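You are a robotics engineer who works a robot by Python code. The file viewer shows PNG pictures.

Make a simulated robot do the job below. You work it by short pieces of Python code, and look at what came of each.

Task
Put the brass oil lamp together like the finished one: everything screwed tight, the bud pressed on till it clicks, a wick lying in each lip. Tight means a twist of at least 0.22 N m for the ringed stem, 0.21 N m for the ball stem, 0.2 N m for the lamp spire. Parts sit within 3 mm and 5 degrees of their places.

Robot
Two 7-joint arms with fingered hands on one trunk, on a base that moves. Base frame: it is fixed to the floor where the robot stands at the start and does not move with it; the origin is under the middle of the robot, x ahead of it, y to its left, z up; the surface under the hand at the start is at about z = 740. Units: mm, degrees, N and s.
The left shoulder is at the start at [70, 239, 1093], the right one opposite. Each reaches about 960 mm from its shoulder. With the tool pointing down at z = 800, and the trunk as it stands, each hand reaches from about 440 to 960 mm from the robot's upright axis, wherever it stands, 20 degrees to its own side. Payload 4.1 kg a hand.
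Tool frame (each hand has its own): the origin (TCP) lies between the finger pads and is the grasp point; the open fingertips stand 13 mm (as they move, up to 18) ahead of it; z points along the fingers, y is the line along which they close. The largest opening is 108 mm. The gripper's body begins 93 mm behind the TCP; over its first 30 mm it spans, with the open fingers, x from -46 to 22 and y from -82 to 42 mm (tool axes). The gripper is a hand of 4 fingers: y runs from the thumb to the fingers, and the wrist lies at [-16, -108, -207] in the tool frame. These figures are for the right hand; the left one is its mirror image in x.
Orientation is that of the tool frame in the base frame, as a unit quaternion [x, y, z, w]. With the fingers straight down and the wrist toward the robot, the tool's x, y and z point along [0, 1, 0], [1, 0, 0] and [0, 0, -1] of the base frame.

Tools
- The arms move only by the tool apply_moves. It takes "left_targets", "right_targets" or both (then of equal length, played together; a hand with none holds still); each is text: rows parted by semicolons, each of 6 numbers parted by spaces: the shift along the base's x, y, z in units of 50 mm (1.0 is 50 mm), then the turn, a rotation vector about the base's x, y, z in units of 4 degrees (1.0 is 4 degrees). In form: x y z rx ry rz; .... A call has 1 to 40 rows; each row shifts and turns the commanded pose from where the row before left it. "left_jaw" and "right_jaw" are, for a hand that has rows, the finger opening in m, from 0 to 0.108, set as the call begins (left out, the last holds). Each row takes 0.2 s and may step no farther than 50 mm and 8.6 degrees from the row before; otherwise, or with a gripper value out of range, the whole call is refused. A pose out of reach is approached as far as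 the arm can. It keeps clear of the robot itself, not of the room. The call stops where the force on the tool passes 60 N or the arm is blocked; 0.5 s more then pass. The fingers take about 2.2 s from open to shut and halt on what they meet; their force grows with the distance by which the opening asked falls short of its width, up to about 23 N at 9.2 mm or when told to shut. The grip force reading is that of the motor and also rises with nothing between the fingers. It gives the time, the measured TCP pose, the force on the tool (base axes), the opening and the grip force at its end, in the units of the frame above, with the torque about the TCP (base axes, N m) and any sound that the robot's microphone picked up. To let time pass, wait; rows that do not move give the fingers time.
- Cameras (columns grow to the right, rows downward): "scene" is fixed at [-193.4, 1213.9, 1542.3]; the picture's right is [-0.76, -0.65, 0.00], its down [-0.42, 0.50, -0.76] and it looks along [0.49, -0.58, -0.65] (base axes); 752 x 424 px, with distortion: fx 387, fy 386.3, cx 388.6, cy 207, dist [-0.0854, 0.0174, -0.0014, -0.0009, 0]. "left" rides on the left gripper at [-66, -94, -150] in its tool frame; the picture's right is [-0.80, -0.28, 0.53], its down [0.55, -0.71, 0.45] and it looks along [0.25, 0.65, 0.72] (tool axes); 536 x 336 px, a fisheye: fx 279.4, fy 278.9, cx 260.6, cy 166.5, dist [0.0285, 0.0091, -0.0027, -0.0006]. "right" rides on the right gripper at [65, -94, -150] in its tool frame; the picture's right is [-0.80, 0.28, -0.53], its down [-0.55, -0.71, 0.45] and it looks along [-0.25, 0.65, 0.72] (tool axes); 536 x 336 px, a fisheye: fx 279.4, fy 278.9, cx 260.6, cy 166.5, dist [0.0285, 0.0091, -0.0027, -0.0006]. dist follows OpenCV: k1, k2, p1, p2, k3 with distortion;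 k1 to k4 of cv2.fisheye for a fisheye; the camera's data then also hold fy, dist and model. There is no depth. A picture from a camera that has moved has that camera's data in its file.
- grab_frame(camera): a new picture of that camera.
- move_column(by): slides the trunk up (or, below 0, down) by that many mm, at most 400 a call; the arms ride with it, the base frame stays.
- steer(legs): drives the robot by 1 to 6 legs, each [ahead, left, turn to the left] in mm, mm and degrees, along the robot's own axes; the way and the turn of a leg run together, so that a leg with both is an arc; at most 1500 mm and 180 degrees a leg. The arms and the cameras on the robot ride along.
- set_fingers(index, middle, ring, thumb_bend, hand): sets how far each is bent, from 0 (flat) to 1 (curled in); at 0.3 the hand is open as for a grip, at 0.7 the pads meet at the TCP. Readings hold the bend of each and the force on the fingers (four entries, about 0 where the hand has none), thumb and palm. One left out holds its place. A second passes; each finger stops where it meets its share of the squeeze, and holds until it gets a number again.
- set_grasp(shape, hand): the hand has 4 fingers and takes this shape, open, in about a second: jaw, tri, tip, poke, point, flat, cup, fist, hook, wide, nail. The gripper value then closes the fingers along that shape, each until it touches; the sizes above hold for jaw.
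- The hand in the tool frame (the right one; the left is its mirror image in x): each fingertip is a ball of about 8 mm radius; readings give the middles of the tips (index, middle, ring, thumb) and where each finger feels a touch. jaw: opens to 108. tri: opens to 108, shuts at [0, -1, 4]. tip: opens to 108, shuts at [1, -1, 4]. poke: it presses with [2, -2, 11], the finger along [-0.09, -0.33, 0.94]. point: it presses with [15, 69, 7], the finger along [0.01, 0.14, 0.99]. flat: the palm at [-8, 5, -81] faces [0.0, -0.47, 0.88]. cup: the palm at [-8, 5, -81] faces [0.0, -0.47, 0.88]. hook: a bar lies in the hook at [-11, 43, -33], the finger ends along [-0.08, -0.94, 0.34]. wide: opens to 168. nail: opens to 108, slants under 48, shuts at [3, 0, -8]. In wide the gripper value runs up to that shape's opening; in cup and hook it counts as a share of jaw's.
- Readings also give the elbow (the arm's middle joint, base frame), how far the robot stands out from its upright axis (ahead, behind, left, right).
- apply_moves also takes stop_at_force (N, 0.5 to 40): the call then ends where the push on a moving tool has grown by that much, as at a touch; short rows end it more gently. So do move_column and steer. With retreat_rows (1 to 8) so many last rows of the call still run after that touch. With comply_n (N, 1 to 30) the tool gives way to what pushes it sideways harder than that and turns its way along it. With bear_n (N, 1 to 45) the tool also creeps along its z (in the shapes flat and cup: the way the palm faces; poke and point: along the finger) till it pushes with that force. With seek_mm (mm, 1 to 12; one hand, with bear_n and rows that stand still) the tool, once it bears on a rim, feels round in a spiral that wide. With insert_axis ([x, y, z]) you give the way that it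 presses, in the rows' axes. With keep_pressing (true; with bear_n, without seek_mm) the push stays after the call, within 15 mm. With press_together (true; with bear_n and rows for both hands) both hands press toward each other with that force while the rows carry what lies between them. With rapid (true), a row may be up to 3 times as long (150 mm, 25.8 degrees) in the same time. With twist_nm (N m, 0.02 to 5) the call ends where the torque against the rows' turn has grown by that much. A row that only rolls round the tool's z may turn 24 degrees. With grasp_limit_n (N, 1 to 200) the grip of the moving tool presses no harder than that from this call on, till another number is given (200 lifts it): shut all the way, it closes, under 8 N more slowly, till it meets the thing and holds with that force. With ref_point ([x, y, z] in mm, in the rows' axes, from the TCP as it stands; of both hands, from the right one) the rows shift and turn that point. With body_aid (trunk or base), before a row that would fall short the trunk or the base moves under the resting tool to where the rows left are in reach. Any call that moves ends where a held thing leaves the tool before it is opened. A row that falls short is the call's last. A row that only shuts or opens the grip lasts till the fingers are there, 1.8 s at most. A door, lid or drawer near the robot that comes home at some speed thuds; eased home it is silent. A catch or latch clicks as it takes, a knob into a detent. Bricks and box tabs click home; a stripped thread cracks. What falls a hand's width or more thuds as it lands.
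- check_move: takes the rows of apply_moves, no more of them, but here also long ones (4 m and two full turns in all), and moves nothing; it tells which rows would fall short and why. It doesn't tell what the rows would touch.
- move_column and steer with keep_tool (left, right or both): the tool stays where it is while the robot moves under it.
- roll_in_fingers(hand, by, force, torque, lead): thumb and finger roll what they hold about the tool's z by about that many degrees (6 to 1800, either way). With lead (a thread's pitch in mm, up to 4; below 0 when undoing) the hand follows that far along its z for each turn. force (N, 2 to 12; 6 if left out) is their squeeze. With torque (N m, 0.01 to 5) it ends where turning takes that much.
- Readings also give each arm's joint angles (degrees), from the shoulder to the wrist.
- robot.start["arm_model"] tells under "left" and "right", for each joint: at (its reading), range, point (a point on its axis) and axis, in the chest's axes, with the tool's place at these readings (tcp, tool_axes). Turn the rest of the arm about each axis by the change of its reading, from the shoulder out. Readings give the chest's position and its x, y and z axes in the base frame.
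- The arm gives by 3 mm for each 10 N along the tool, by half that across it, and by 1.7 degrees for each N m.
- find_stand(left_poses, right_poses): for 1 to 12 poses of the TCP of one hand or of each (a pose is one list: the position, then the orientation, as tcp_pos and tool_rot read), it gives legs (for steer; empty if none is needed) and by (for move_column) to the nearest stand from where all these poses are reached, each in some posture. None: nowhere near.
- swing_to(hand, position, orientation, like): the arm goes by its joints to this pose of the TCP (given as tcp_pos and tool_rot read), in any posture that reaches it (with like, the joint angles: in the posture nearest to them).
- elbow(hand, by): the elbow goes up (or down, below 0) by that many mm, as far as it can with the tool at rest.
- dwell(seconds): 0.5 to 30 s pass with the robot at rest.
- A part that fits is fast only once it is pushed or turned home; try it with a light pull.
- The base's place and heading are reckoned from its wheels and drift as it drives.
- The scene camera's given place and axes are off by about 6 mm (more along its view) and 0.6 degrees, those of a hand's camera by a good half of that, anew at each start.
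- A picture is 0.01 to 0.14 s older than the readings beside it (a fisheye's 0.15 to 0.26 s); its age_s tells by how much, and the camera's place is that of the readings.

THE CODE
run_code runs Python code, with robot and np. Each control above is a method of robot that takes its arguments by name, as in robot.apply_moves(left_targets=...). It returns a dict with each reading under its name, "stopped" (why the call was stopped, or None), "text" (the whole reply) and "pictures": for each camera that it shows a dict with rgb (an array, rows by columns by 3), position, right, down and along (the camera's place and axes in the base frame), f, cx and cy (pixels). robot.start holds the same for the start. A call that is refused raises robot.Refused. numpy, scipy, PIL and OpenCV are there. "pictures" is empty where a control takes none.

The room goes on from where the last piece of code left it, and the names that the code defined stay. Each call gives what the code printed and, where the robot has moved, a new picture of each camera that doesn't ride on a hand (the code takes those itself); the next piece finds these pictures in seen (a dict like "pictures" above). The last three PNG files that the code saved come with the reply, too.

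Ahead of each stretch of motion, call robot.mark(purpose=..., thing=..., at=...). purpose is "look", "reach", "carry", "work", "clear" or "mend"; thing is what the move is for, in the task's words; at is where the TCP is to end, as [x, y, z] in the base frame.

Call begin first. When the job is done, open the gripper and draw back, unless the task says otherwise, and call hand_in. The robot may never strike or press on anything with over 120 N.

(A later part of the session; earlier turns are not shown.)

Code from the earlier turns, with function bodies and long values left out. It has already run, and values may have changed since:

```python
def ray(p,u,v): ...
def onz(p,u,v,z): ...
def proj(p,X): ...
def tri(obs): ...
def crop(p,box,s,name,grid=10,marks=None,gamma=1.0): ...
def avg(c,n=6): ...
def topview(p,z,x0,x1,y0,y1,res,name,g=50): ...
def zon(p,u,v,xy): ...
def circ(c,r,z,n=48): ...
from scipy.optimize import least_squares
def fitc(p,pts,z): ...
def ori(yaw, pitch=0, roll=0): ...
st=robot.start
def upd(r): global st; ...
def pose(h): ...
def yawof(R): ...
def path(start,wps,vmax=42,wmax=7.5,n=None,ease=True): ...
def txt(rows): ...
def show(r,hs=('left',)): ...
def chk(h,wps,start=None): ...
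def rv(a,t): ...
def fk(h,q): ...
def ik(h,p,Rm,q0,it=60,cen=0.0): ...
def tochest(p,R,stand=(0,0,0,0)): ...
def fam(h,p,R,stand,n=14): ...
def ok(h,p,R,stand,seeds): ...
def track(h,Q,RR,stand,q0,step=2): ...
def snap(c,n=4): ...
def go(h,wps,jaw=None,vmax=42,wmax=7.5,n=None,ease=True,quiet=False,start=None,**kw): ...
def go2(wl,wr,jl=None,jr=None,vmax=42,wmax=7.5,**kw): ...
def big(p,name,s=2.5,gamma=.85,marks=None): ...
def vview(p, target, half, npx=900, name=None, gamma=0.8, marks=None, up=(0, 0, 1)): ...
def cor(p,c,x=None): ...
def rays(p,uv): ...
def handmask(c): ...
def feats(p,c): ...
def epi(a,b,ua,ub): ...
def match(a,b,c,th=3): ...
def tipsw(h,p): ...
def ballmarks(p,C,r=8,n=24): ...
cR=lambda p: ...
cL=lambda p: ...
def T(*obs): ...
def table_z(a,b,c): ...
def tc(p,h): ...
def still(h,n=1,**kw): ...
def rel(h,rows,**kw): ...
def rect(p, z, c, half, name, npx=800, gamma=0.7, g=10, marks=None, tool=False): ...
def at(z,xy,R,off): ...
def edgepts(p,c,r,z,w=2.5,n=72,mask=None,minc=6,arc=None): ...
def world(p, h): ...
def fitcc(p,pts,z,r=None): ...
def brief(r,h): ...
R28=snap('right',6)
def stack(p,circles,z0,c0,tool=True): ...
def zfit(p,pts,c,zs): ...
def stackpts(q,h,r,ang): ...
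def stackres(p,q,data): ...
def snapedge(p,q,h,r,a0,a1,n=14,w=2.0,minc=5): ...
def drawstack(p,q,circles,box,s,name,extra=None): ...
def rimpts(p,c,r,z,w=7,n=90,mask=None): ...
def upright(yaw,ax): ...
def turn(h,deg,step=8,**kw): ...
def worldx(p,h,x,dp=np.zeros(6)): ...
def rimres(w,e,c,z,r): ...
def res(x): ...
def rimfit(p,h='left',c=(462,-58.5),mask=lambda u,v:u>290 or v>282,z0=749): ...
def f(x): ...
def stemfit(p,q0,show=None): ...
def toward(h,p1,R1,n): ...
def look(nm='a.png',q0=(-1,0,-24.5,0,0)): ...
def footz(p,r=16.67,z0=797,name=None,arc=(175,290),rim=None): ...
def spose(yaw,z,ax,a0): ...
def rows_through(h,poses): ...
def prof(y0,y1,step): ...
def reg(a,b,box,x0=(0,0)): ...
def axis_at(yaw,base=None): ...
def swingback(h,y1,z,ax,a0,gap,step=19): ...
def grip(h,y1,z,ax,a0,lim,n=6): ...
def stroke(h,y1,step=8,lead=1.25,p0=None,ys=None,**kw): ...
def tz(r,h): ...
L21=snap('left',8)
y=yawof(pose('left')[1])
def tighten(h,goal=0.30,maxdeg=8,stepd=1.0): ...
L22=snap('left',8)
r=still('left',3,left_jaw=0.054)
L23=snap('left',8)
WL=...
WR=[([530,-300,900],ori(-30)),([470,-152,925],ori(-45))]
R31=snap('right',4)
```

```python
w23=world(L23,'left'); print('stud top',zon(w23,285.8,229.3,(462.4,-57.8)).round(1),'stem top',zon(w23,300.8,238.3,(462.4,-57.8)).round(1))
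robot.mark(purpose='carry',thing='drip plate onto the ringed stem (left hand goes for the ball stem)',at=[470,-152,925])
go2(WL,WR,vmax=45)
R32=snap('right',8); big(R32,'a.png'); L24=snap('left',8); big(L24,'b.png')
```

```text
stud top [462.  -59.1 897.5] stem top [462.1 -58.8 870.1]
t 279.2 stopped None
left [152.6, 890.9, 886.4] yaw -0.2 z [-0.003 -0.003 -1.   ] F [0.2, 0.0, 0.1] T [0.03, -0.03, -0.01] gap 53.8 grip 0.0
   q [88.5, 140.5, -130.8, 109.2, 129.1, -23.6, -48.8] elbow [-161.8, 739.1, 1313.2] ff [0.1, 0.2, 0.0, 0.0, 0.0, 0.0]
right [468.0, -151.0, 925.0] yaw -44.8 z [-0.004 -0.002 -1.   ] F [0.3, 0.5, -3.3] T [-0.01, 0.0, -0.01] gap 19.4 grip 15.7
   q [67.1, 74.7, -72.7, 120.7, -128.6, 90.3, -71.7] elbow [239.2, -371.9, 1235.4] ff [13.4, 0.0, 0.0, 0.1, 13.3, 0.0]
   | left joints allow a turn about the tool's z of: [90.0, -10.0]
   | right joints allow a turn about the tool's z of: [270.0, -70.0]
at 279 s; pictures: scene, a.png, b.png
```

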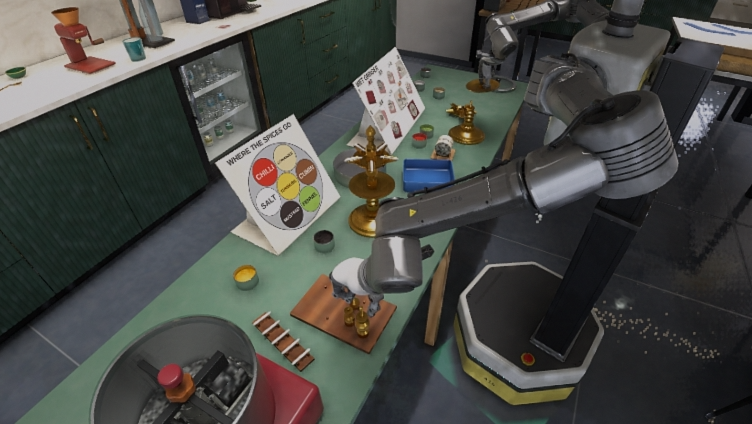

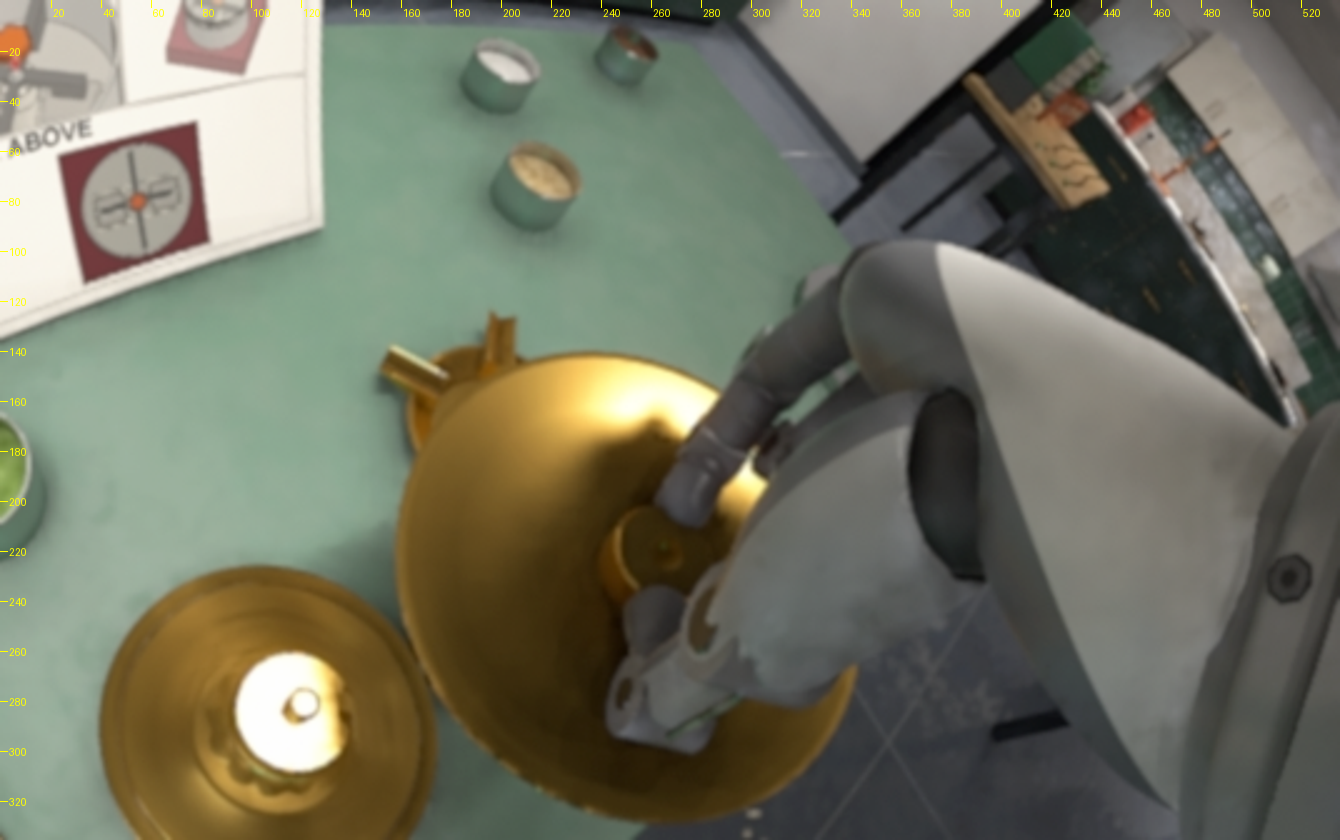

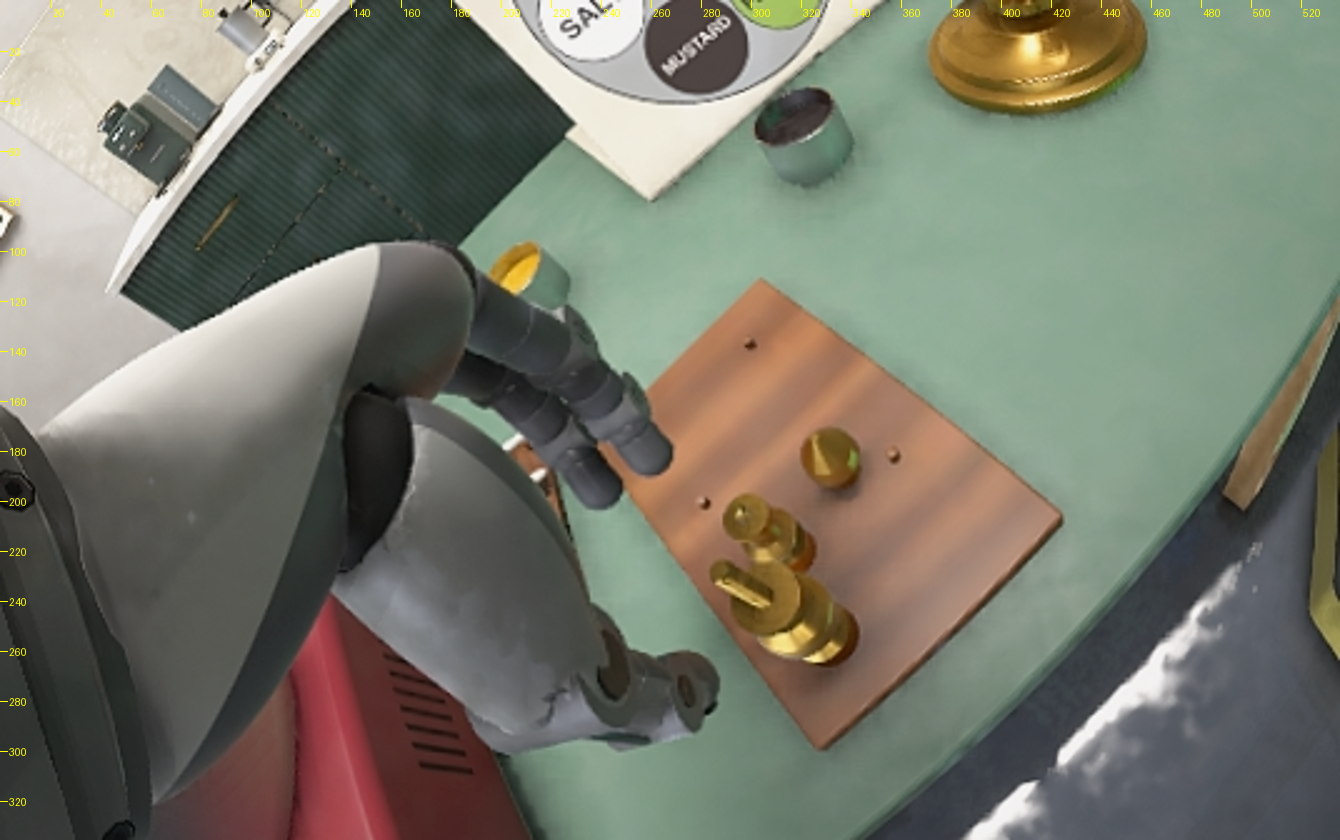

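```python
print(st['right_touch'],st['right_fingertips'])
t28=tc(R28,'right'); t32=tc(R32,'right'); w32=world(R32,'right')
for z in (-13,-11,-9): print(z,onz(t28,268,219,z).round(1),onz(t32,265.7,220.6,z).round(1))
def plate_edge(t,q,r): return np.r_[snapedge(t,q,0,r,-100,115,40,4,8),snapedge(t,q,0,r,-165,-110,8,4,8)]
up28=R28['R'].inv().apply([0,0,-1.])
q=np.array([-1,-2,-7,up28[0],up28[1]]); e=plate_edge(t28,q,65)
s=least_squares(lambda x:stackres(t28,[x[0],x[1],-7.5,up28[0],up28[1]],[(0,x[2],e)]),[-1,-2,65],loss='soft_l1',f_scale=.4); print('R28',s.x.round(2),len(e),np.median(np.abs(s.fun)).round(2)); RP=s.x[2]
q=np.array([s.x[0],s.x[1],-7,0,0.])
for it in range(3):
    e=plate_edge(t32,q,RP); s2=least_squares(lambda q:stackres(t32,q,[(0,RP,e)]),q,loss='soft_l1',f_scale=.4); q=s2.x
print('R32',q.round(3),len(e),np.median(np.abs(s2.fun)).round(2),'hole top',proj(t32,stackpts(q,-3.5,0,np.zeros(1))),'bottom',stackpts(q,10.5,0,np.zeros(1)).round(1)); qP=q
drawstack(t32,q,[(0,RP),(-3.5,13.3),(-3.5,4.7)],(150,130,360,336),5,'a.png',extra=e)
crop(R32,(85,250,150,315),12,'b.png',grid=5,gamma=1.3)
print(rimfit(R32,'right',(461,-59),mask=lambda u,v:u<150))
```

```text
[[2.2, 10.1, -7.6], None, None, [1.3, -15.4, -8.8]] [[3.0, 14.4, -8.6], [-8.7, -2.4, -62.9], [-28.9, -5.2, -71.1], [-0.1, -19.9, -9.5]]
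-13 [  0.4  -2.5 -13. ] [  1.5  -4.4 -13. ]
-11 [ -0.6  -1.2 -11. ] [  0.6  -3.1 -11. ]
-9 [-1.5  0.1 -9. ] [-0.3 -1.8 -9. ]
R28 [-1.41 -1.42 67.21] 26 0.13
R32 [-1.078 -2.07  -4.201 -0.166 -0.03 ] 41 0.18 hole top [[264.73837598 221.53824233]] bottom [[-2.8 -2.4  6.2]]
[459.76 -60.31 748.75]
at 279 s; pictures: a.png, b.png
```

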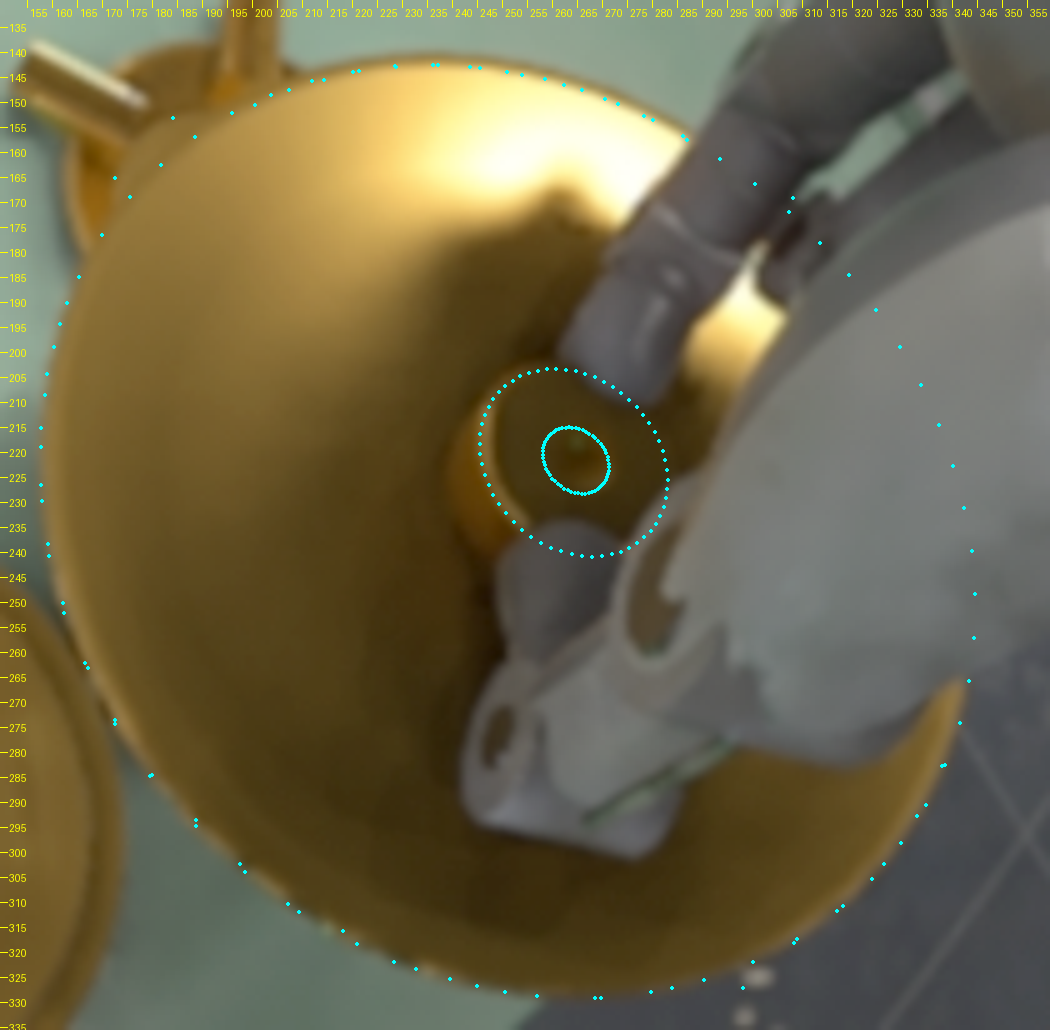

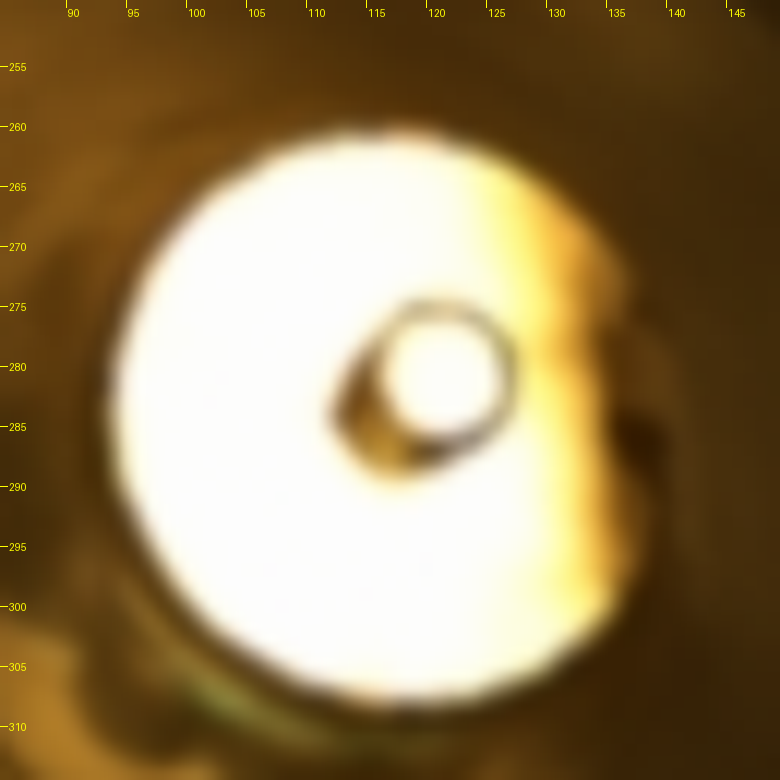

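```python
studP=onz(w32,121.3,280.7,894); print(studP.round(1),onz(cR(R32),121.3,280.7,894).round(1),onz(w32,116.3,284.2,868).round(1))
axP=[-0.16,-0.028,1]; bP=np.array([-2.9,-2.3,5.0]); Rn=upright(-45,axP)
go('right',[(at(918,[463,-100],Rn,bP),Rn),(at(912,studP,Rn,bP),Rn),(at(902,studP,Rn,bP),Rn)],vmax=20,wmax=3,quiet=True); brief(st,'right')
p,R=pose('right'); print('hole bottom',(p+R.apply(bP)).round(1))
R33=snap('right',8); big(R33,'a.png')
Ssc=avg('scene',10); crop(Ssc,(440,75,500,150),13,'b.png',grid=5,gamma=.7)
```

```text
[459.5 -60.3 894. ] [460.  -59.5 894. ] [459.7 -59.3 868. ]
t 281.3 [464.3, -59.1, 908.5] yaw -45.3 F [0.0, 0.0, -3.1] mean None T [0.0, 0.01, 0.01] gap 19.4 grip 16.5 touch [[1.9, 9.9, -7.9], None, None, [1.0, -14.6, -9.9]]  []
hole bottom [461.3 -59.  903. ]
at 281 s; pictures: scene, a.png, b.png
```

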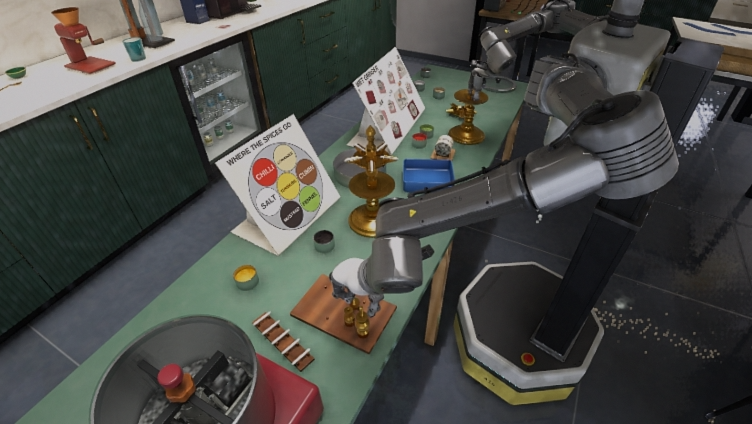

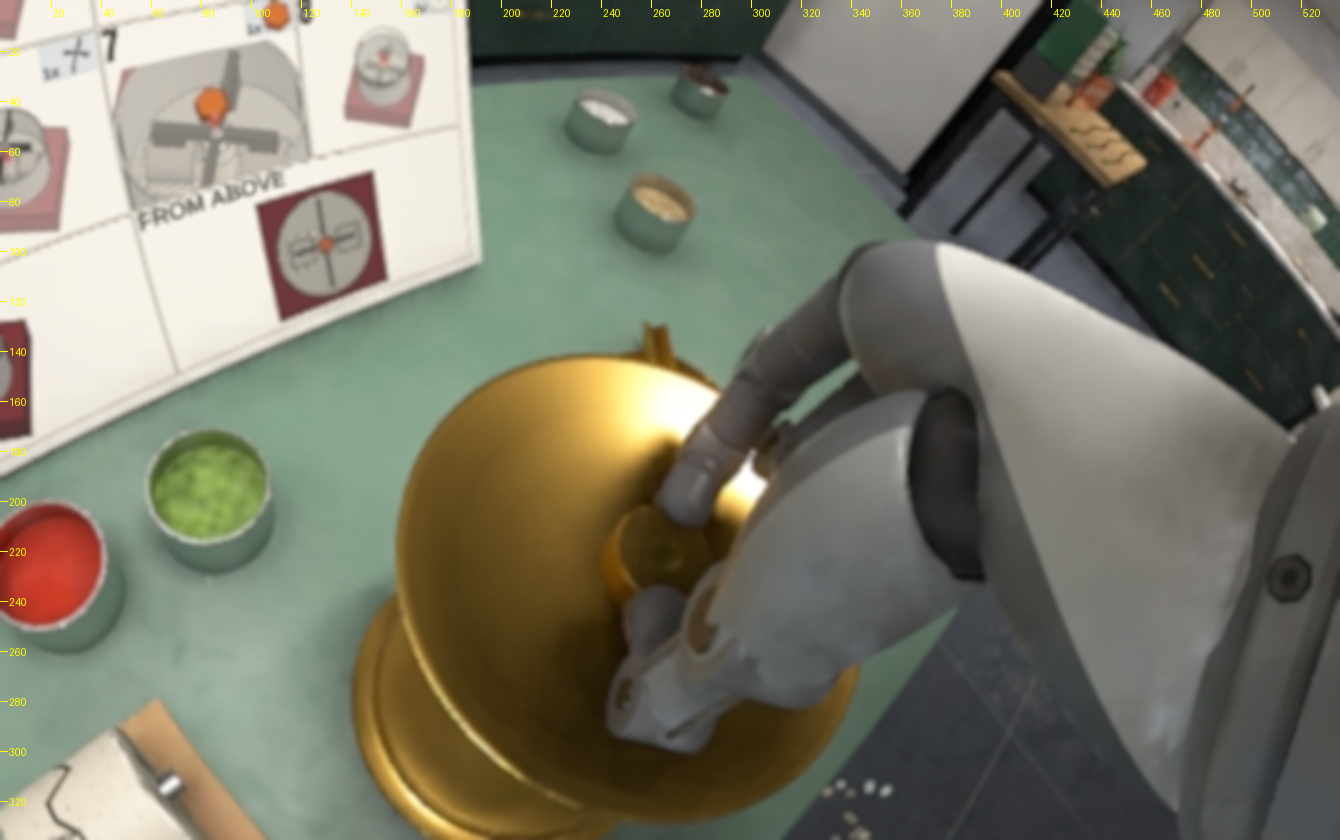

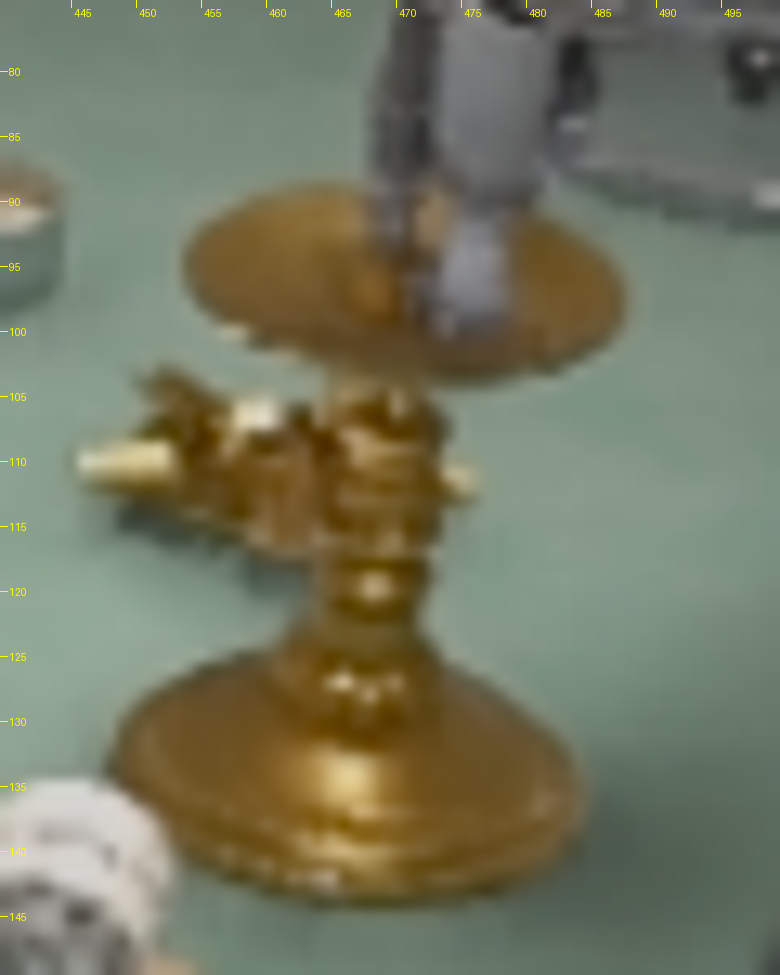

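```python
w33=world(R33,'right')
e=rimpts(w33,(460,-60),75,748.75,n=180,mask=lambda u,v:u<156 and v>245 or (v>322 and u<200)); print(len(e),fitcc(w33,e,748.75,75.3))
# scene: centres of plate and base along the picture's right
def scirc(c,r,z,a0,a1):
    q=[c[0],c[1],z,0,0.]
    for w in (2.5,1.5):
        e=snapedge(Ssc,q,0,r,a0,a1,60,w,4); s=least_squares(lambda x:stackres(Ssc,[x[0],x[1],z,0,0],[(0,r,e)]),q[:2],loss='soft_l1',f_scale=.2); q[:2]=s.x
    return np.array(q[:2]),len(e),np.median(np.abs(s.fun)).round(2)
b=scirc((467,-57),75.3,745,20,220); pl=scirc((467,-57),67,913,-10,250); print(b,pl,'cross offset',np.dot(pl[0]-b[0],[-.889,-.458]))
```

```text
31 (array([458.85, -60.12]), np.float64(0.19), 31)
(array([458.88290854, -49.11282634]), 56, np.float64(0.22)) (array([461.74196768, -48.85129887]), 58, np.float64(0.25)) cross offset -2.6614831534539527
at 281 s; pictures: none, as the robot has not moved
```

```python
r=rel('right',[(-1.2,-.55,-1.5),(-1.2,-.55,-1.5)]+[(0,0,-2)]*10,stop_at_force=3); brief(r,'right')
p,R=pose('right'); print('hole bottom',(p+R.apply(bP)).round(1))
R34=snap('right',8); crop(R34,(130,130,360,336),5,'a.png',gamma=.7)
```

```text
t 283.1 [461.8, -61.4, 902.1] yaw -45.3 F [0.8, -0.6, -3.3] mean None T [-0.01, -0.03, 0.0] gap 20.1 grip 16.3 touch [[2.2, 10.2, -7.3], None, None, [1.3, -15.1, -9.7]] stopped in row 6 (right hand): the force on the tool changed by as much as was asked; the commanded pose now lies on the row's line, as far along as the tool got []
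hole bottom [458.8 -61.3 896.6]
at 283 s; pictures: scene, a.png
```

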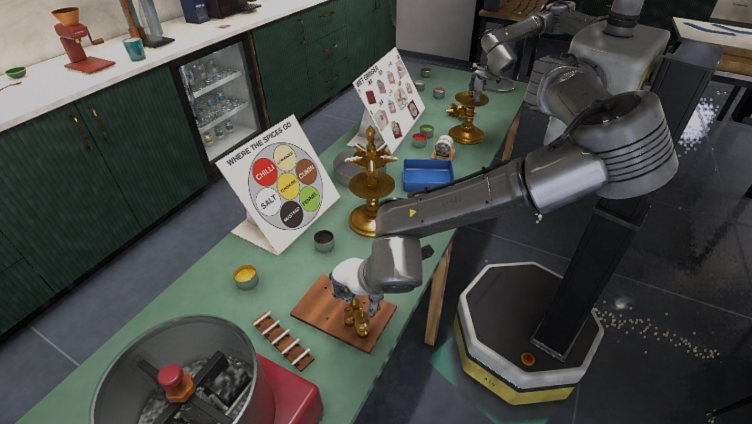

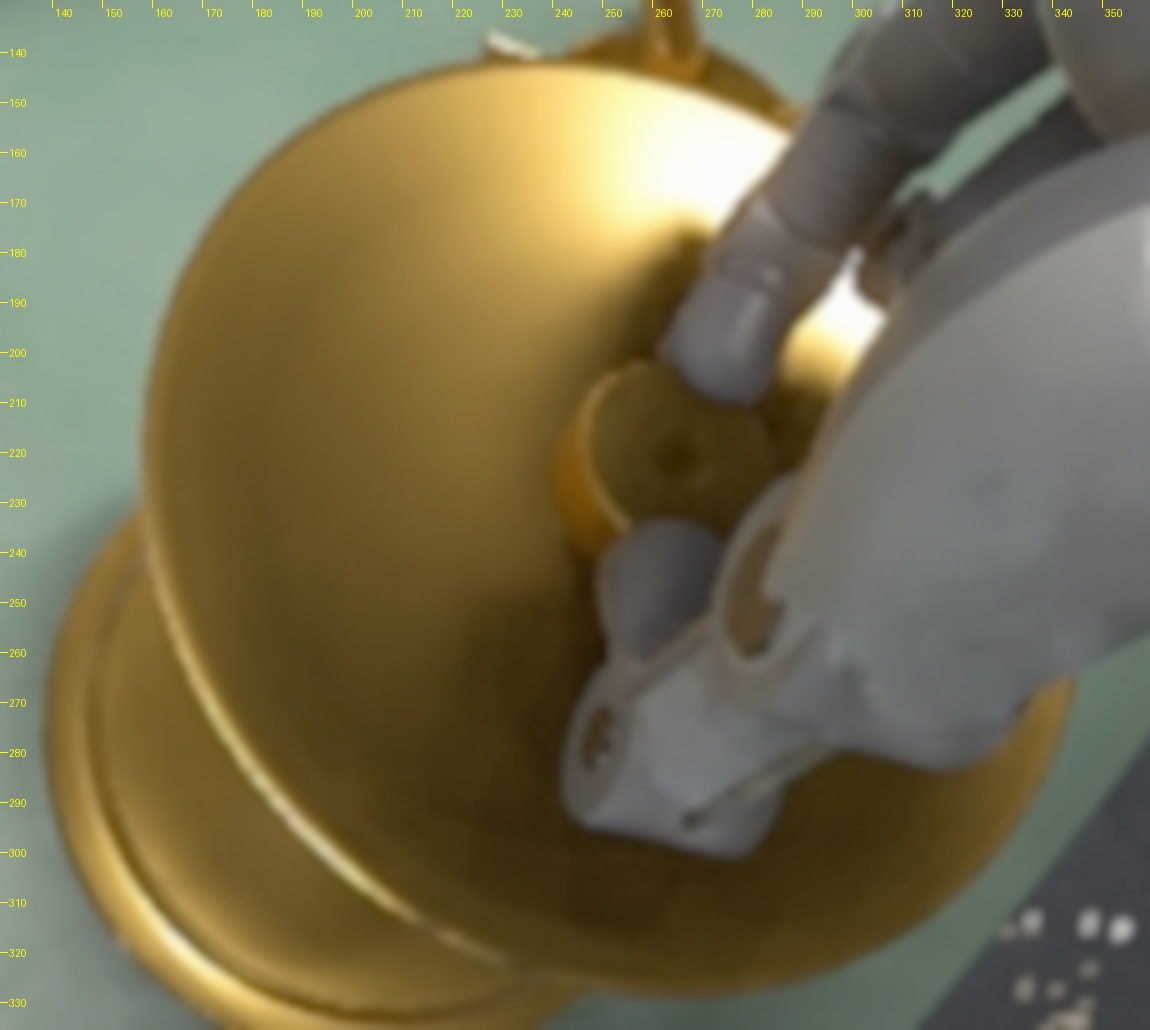

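```python
def platefit(p,q):
    t=tc(p,'right'); q=np.array(q)
    for it in range(2):
        e=plate_edge(t,q,RP); q=least_squares(lambda q:stackres(t,q,[(0,RP,e)]),q,loss='soft_l1',f_scale=.4).x
    return q
def basearc(p):
    w=world(p,'right'); e=rimpts(w,(460,-60),75,748.75,n=180,mask=lambda u,v:u<156 and v>238 or (v>322 and u<200)); return fitcc(w,e,748.75,75.3)
for p in (R33,R34): print(platefit(p,qP).round(3),basearc(p),(p['tcp']+p['R'].apply(bP)).round(1))
Ssc=avg('scene',10); b=scirc((460,-50),75.3,745,20,220); pl=scirc((460,-50),67,906.5,-10,250); print(b,pl,'cross',np.dot(pl[0]-b[0],[.889,.458]),'along',np.dot(pl[0]-b[0],[.458,-.889]))
r=still('right',7,bear_n=3.5); brief(r,'right')
R35=snap('right',8); print(platefit(R35,qP).round(3),basearc(R35),(R35['tcp']+R35['R'].apply(bP)).round(1))
```

```text
[-0.859 -1.988 -4.435 -0.179 -0.032] (array([459.02, -60.15]), np.float64(0.22), 34) [461.3 -59.  903. ]
[-0.885 -2.007 -4.973 -0.178 -0.032] (array([459.48, -61.05]), np.float64(0.19), 35) [458.8 -61.3 896.6]
(array([458.69706254, -49.14189229]), 55, np.float64(0.19)) (array([457.27124974, -48.90163723]), 58, np.float64(0.42)) cross -1.1575107599965904 along -0.8666090147289589
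t 285.0 [461.8, -60.5, 900.6] yaw -45.3 F [1.7, -1.3, 0.4] mean [0.37, -1.4, -0.71] T [0.0, -0.02, -0.02] gap 20.1 grip 16.3 touch [[2.3, 9.9, -7.8], None, None, [0.9, -15.2, -8.9]]  []
[-1.334 -0.701 -2.041 -0.257  0.014] (array([458.62, -60.25]), np.float64(0.16), 33) [458.8 -60.4 895.1]
at 285 s; pictures: scene
```

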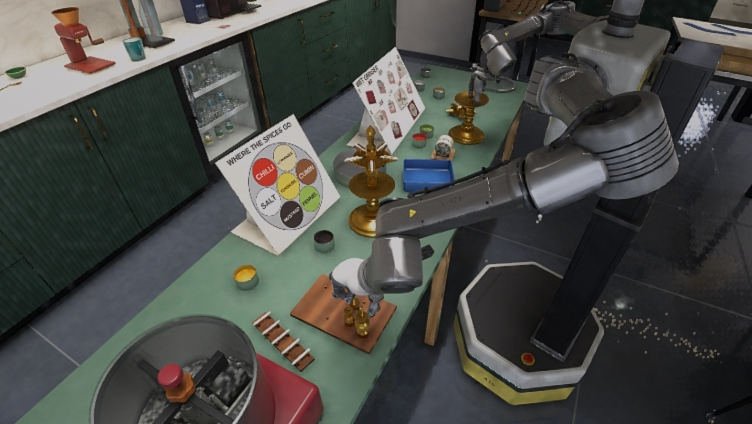

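```python
r=rel('right',[(0,-.45,0)]*4+[(0,0,0)]*4,bear_n=1.5); brief(r,'right')
R36=snap('right',8); q=platefit(R36,qP); print(q.round(3),basearc(R36),(R36['tcp']+R36['R'].apply(bP)).round(1))
drawstack(tc(R36,'right'),q,[(0,RP)],(130,130,360,336),5,'a.png')
```

```text
t 287.1 [461.0, -60.3, 899.5] yaw -45.3 F [-0.6, -0.2, -0.8] mean [-0.11, -0.48, -2.08] T [-0.02, 0.0, 0.01] gap 20.1 grip 16.0 touch [[3.0, 9.6, -8.4], None, None, [1.1, -15.9, -8.7]]  []
[-0.803 -1.963 -4.876 -0.209 -0.024] (array([458.03, -59.2 ]), np.float64(0.16), 33) [458.  -60.2 894. ]
at 287 s; pictures: scene, a.png
```

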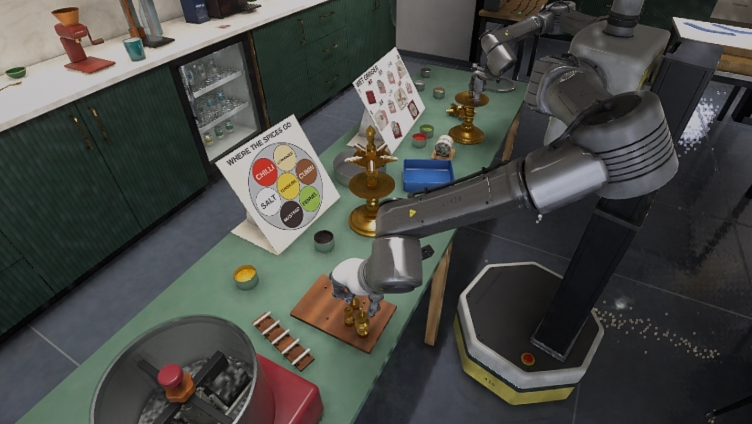

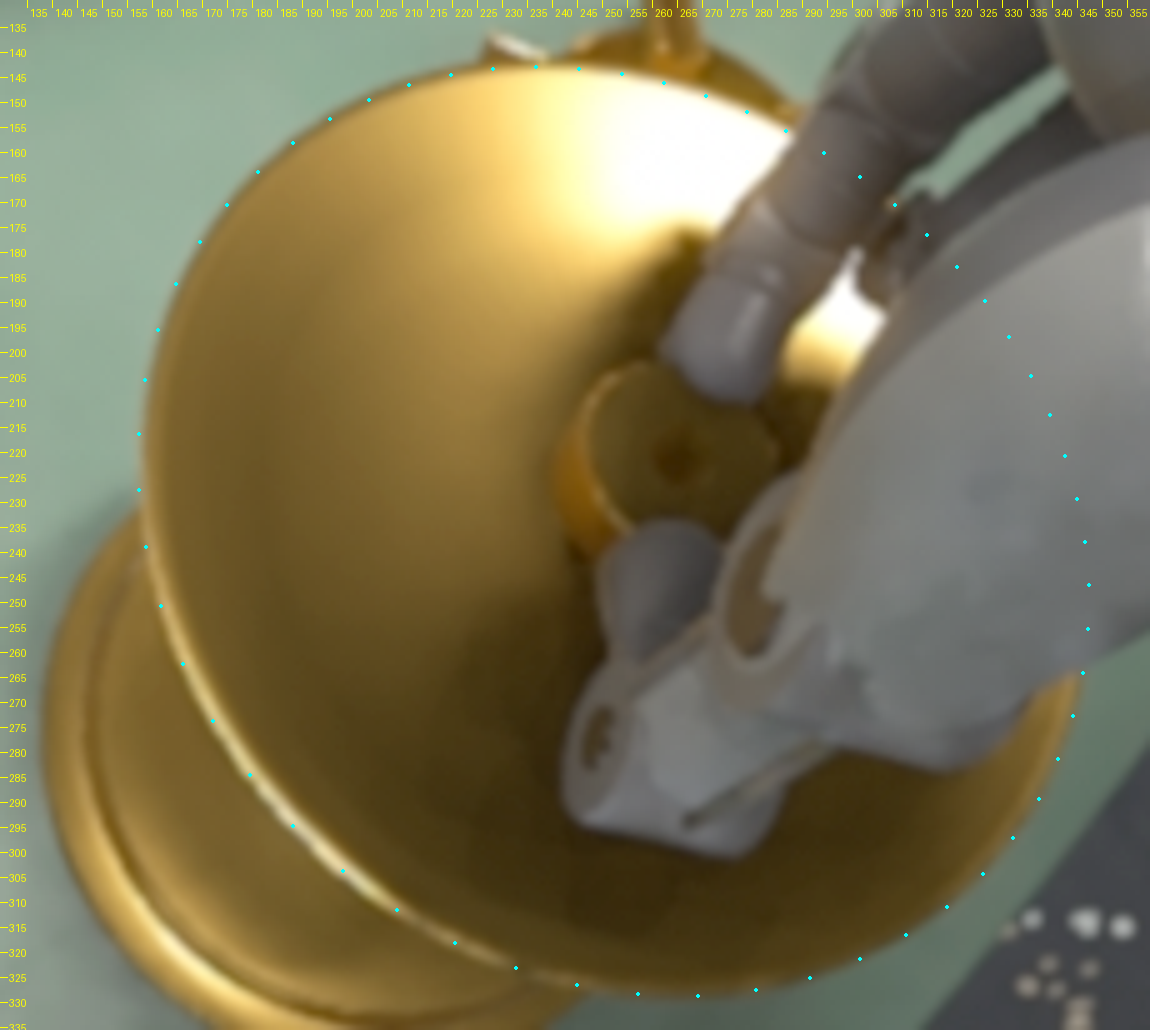

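```python
p,R=pose('right'); dr=R.apply([0,2.5,0])
r=rel('right',[np.r_[0,-.35,-.5,dr/2]]*2+[(0,0,-1.5)]*6+[(0,0,0)]*2,stop_at_force=3.5,ref_point=list(R.apply(bP))); brief(r,'right')
R37=snap('right',8); q=platefit(R37,qP); print(q.round(3),basearc(R37),(R37['tcp']+R37['R'].apply(bP)).round(1))
drawstack(tc(R37,'right'),q,[(0,RP)],(130,130,360,336),5,'a.png')
```

```text
t 289.6 [462.0, -62.6, 888.9] yaw -45.5 F [0.2, -0.2, -3.2] mean [1.41, 0.42, -3.02] T [0.01, -0.01, -0.03] gap 20.2 grip 16.9 touch [[2.9, 9.9, -7.3], None, None, [0.6, -15.5, -8.9]]  []
[-0.87  -2.003 -4.952 -0.164 -0.024] (array([459.49, -59.94]), np.float64(0.16), 30) [459.2 -62.4 883.3]
at 290 s; pictures: scene, a.png
```

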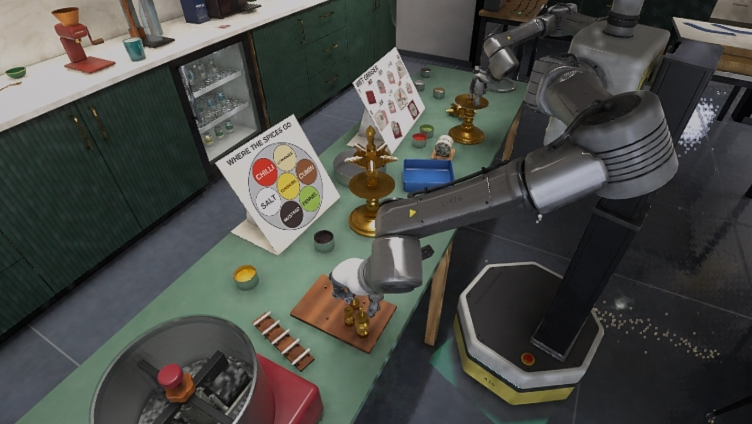

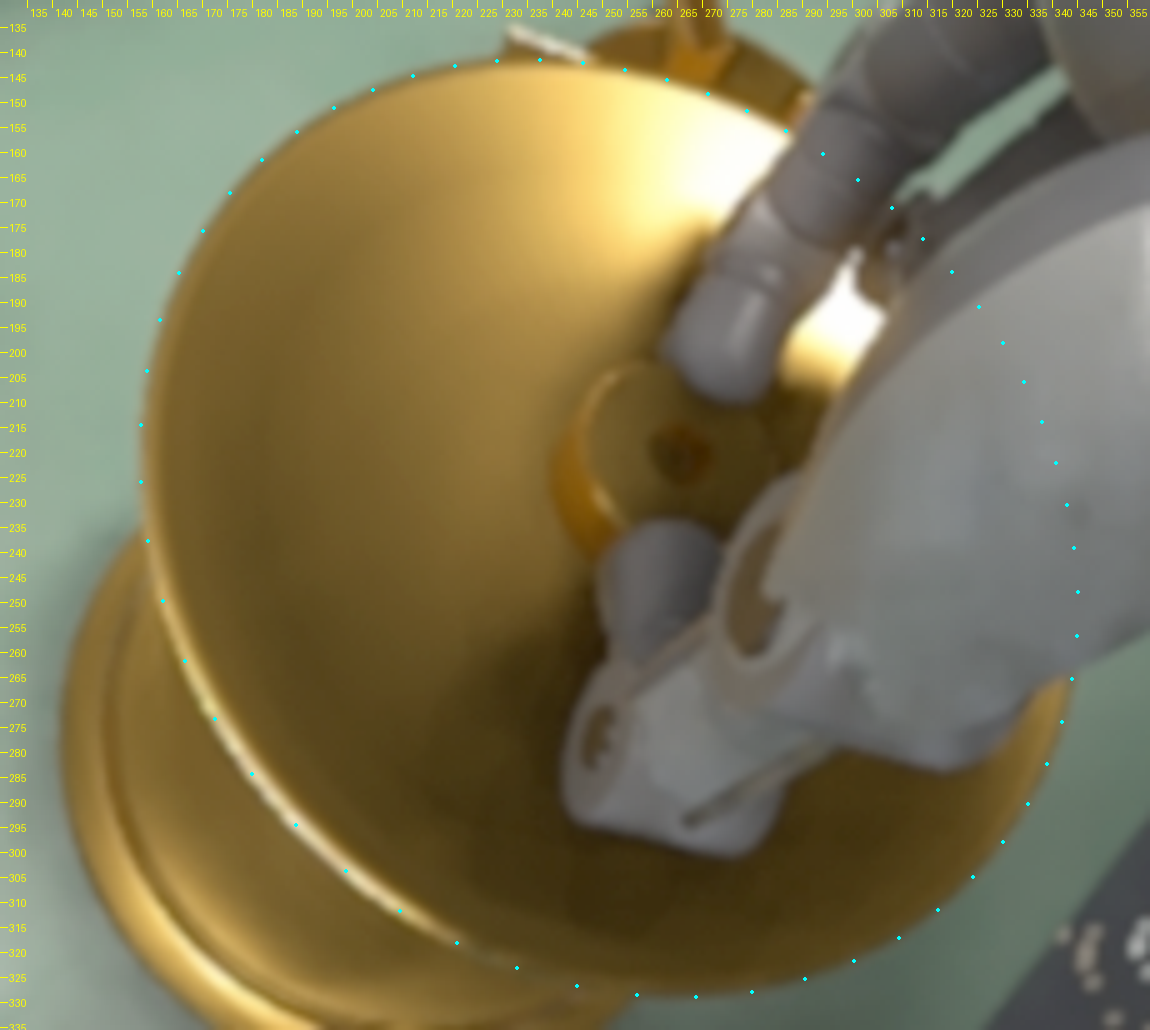

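```python
r=rel('right',[(.3,.1,-2),(.3,.1,-2)]+[(0,0,-2)]*7,stop_at_force=4.5); brief(r,'right')
p,R=pose('right'); print('hole bottom',(p+R.apply(bP)).round(1))
R38=snap('right',8); crop(R38,(130,130,360,336),5,'a.png',gamma=.7)
```

```text
t 292.1 [462.0, -61.9, 874.7] yaw -45.5 F [0.8, -0.5, -1.6] mean None T [0.0, 0.02, -0.02] gap 20.1 grip 16.4 touch [[2.9, 9.9, -8.3], None, None, [0.7, -14.8, -7.8]] stopped in row 9 (right hand): the force on the tool changed by as much as was asked; the commanded pose now lies on the row's line, as far along as the tool got []
hole bottom [459.2 -61.7 869.1]
at 292 s; pictures: scene, a.png
```

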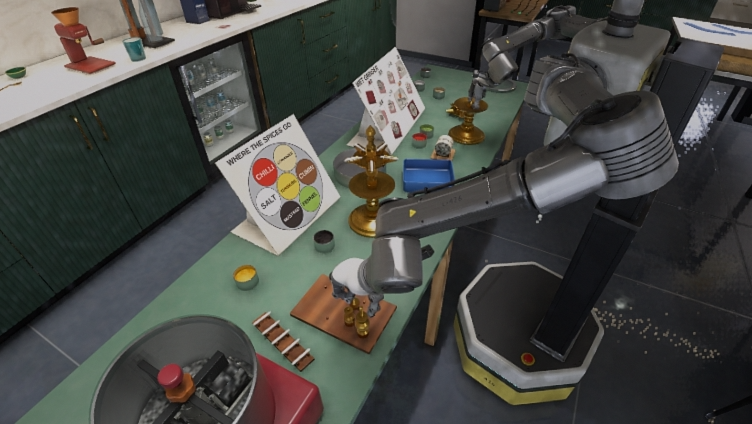

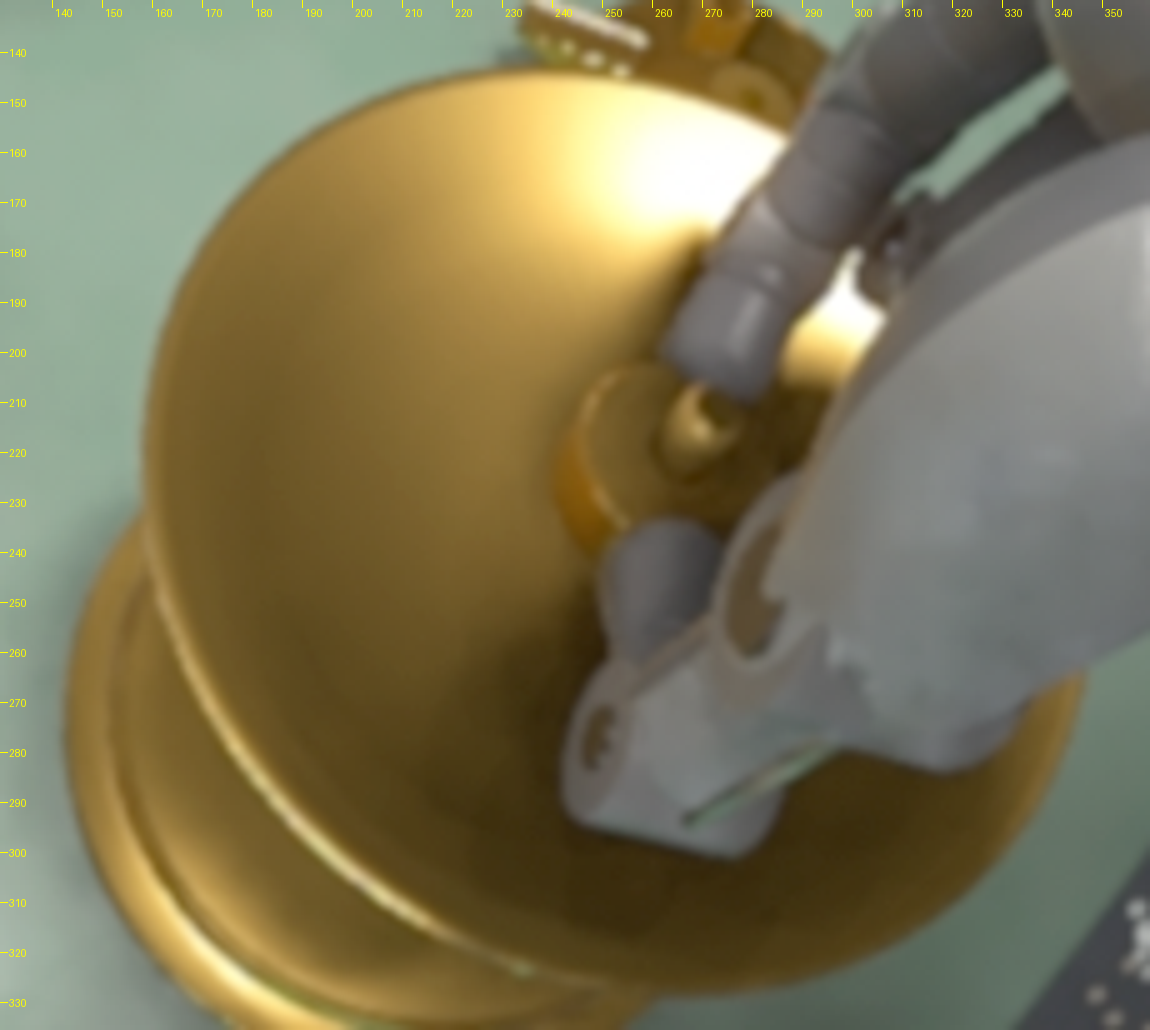

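```python
robot.mark(purpose='clear',thing='drip plate',at=[545,-325,850])
r=rel('right',[(0,0,0),(0,0,.5),(0,0,1),(0,0,1.5)],right_jaw=0.042); brief(r,'right')
go('right',[([462,-63,905],pose('right')[1]),([470,-110,930],ori(-42)),([520,-260,900],ori(-30)),([545,-325,850],ori(-25))],vmax=40,quiet=True); brief(st,'right')
R39=snap('right',6); big(R39,'c.png')
w24=world(L24,'left')
crop(L24,(275,160,365,275),10,'a.png',grid=5,gamma=.7)
print('peg',onz(w24,300,137.5,756).round(1))
Ssc=avg('scene',10); crop(Ssc,(440,75,500,150),13,'b.png',grid=5,gamma=.7)
```

```text
t 294.4 [462.3, -62.8, 879.0] yaw -45.5 F [-0.7, 0.0, 0.1] mean None T [0.02, 0.0, 0.05] gap 43.8 grip 0.0 touch None  []
t 297.6 [544.5, -321.8, 849.3] yaw -25.0 F [-0.7, -0.1, 0.3] mean None T [-0.01, -0.02, -0.01] gap 43.2 grip 0.0 touch None  []
peg [312.7 853.2 756. ]
at 298 s; pictures: scene, c.png, a.png, b.png
```

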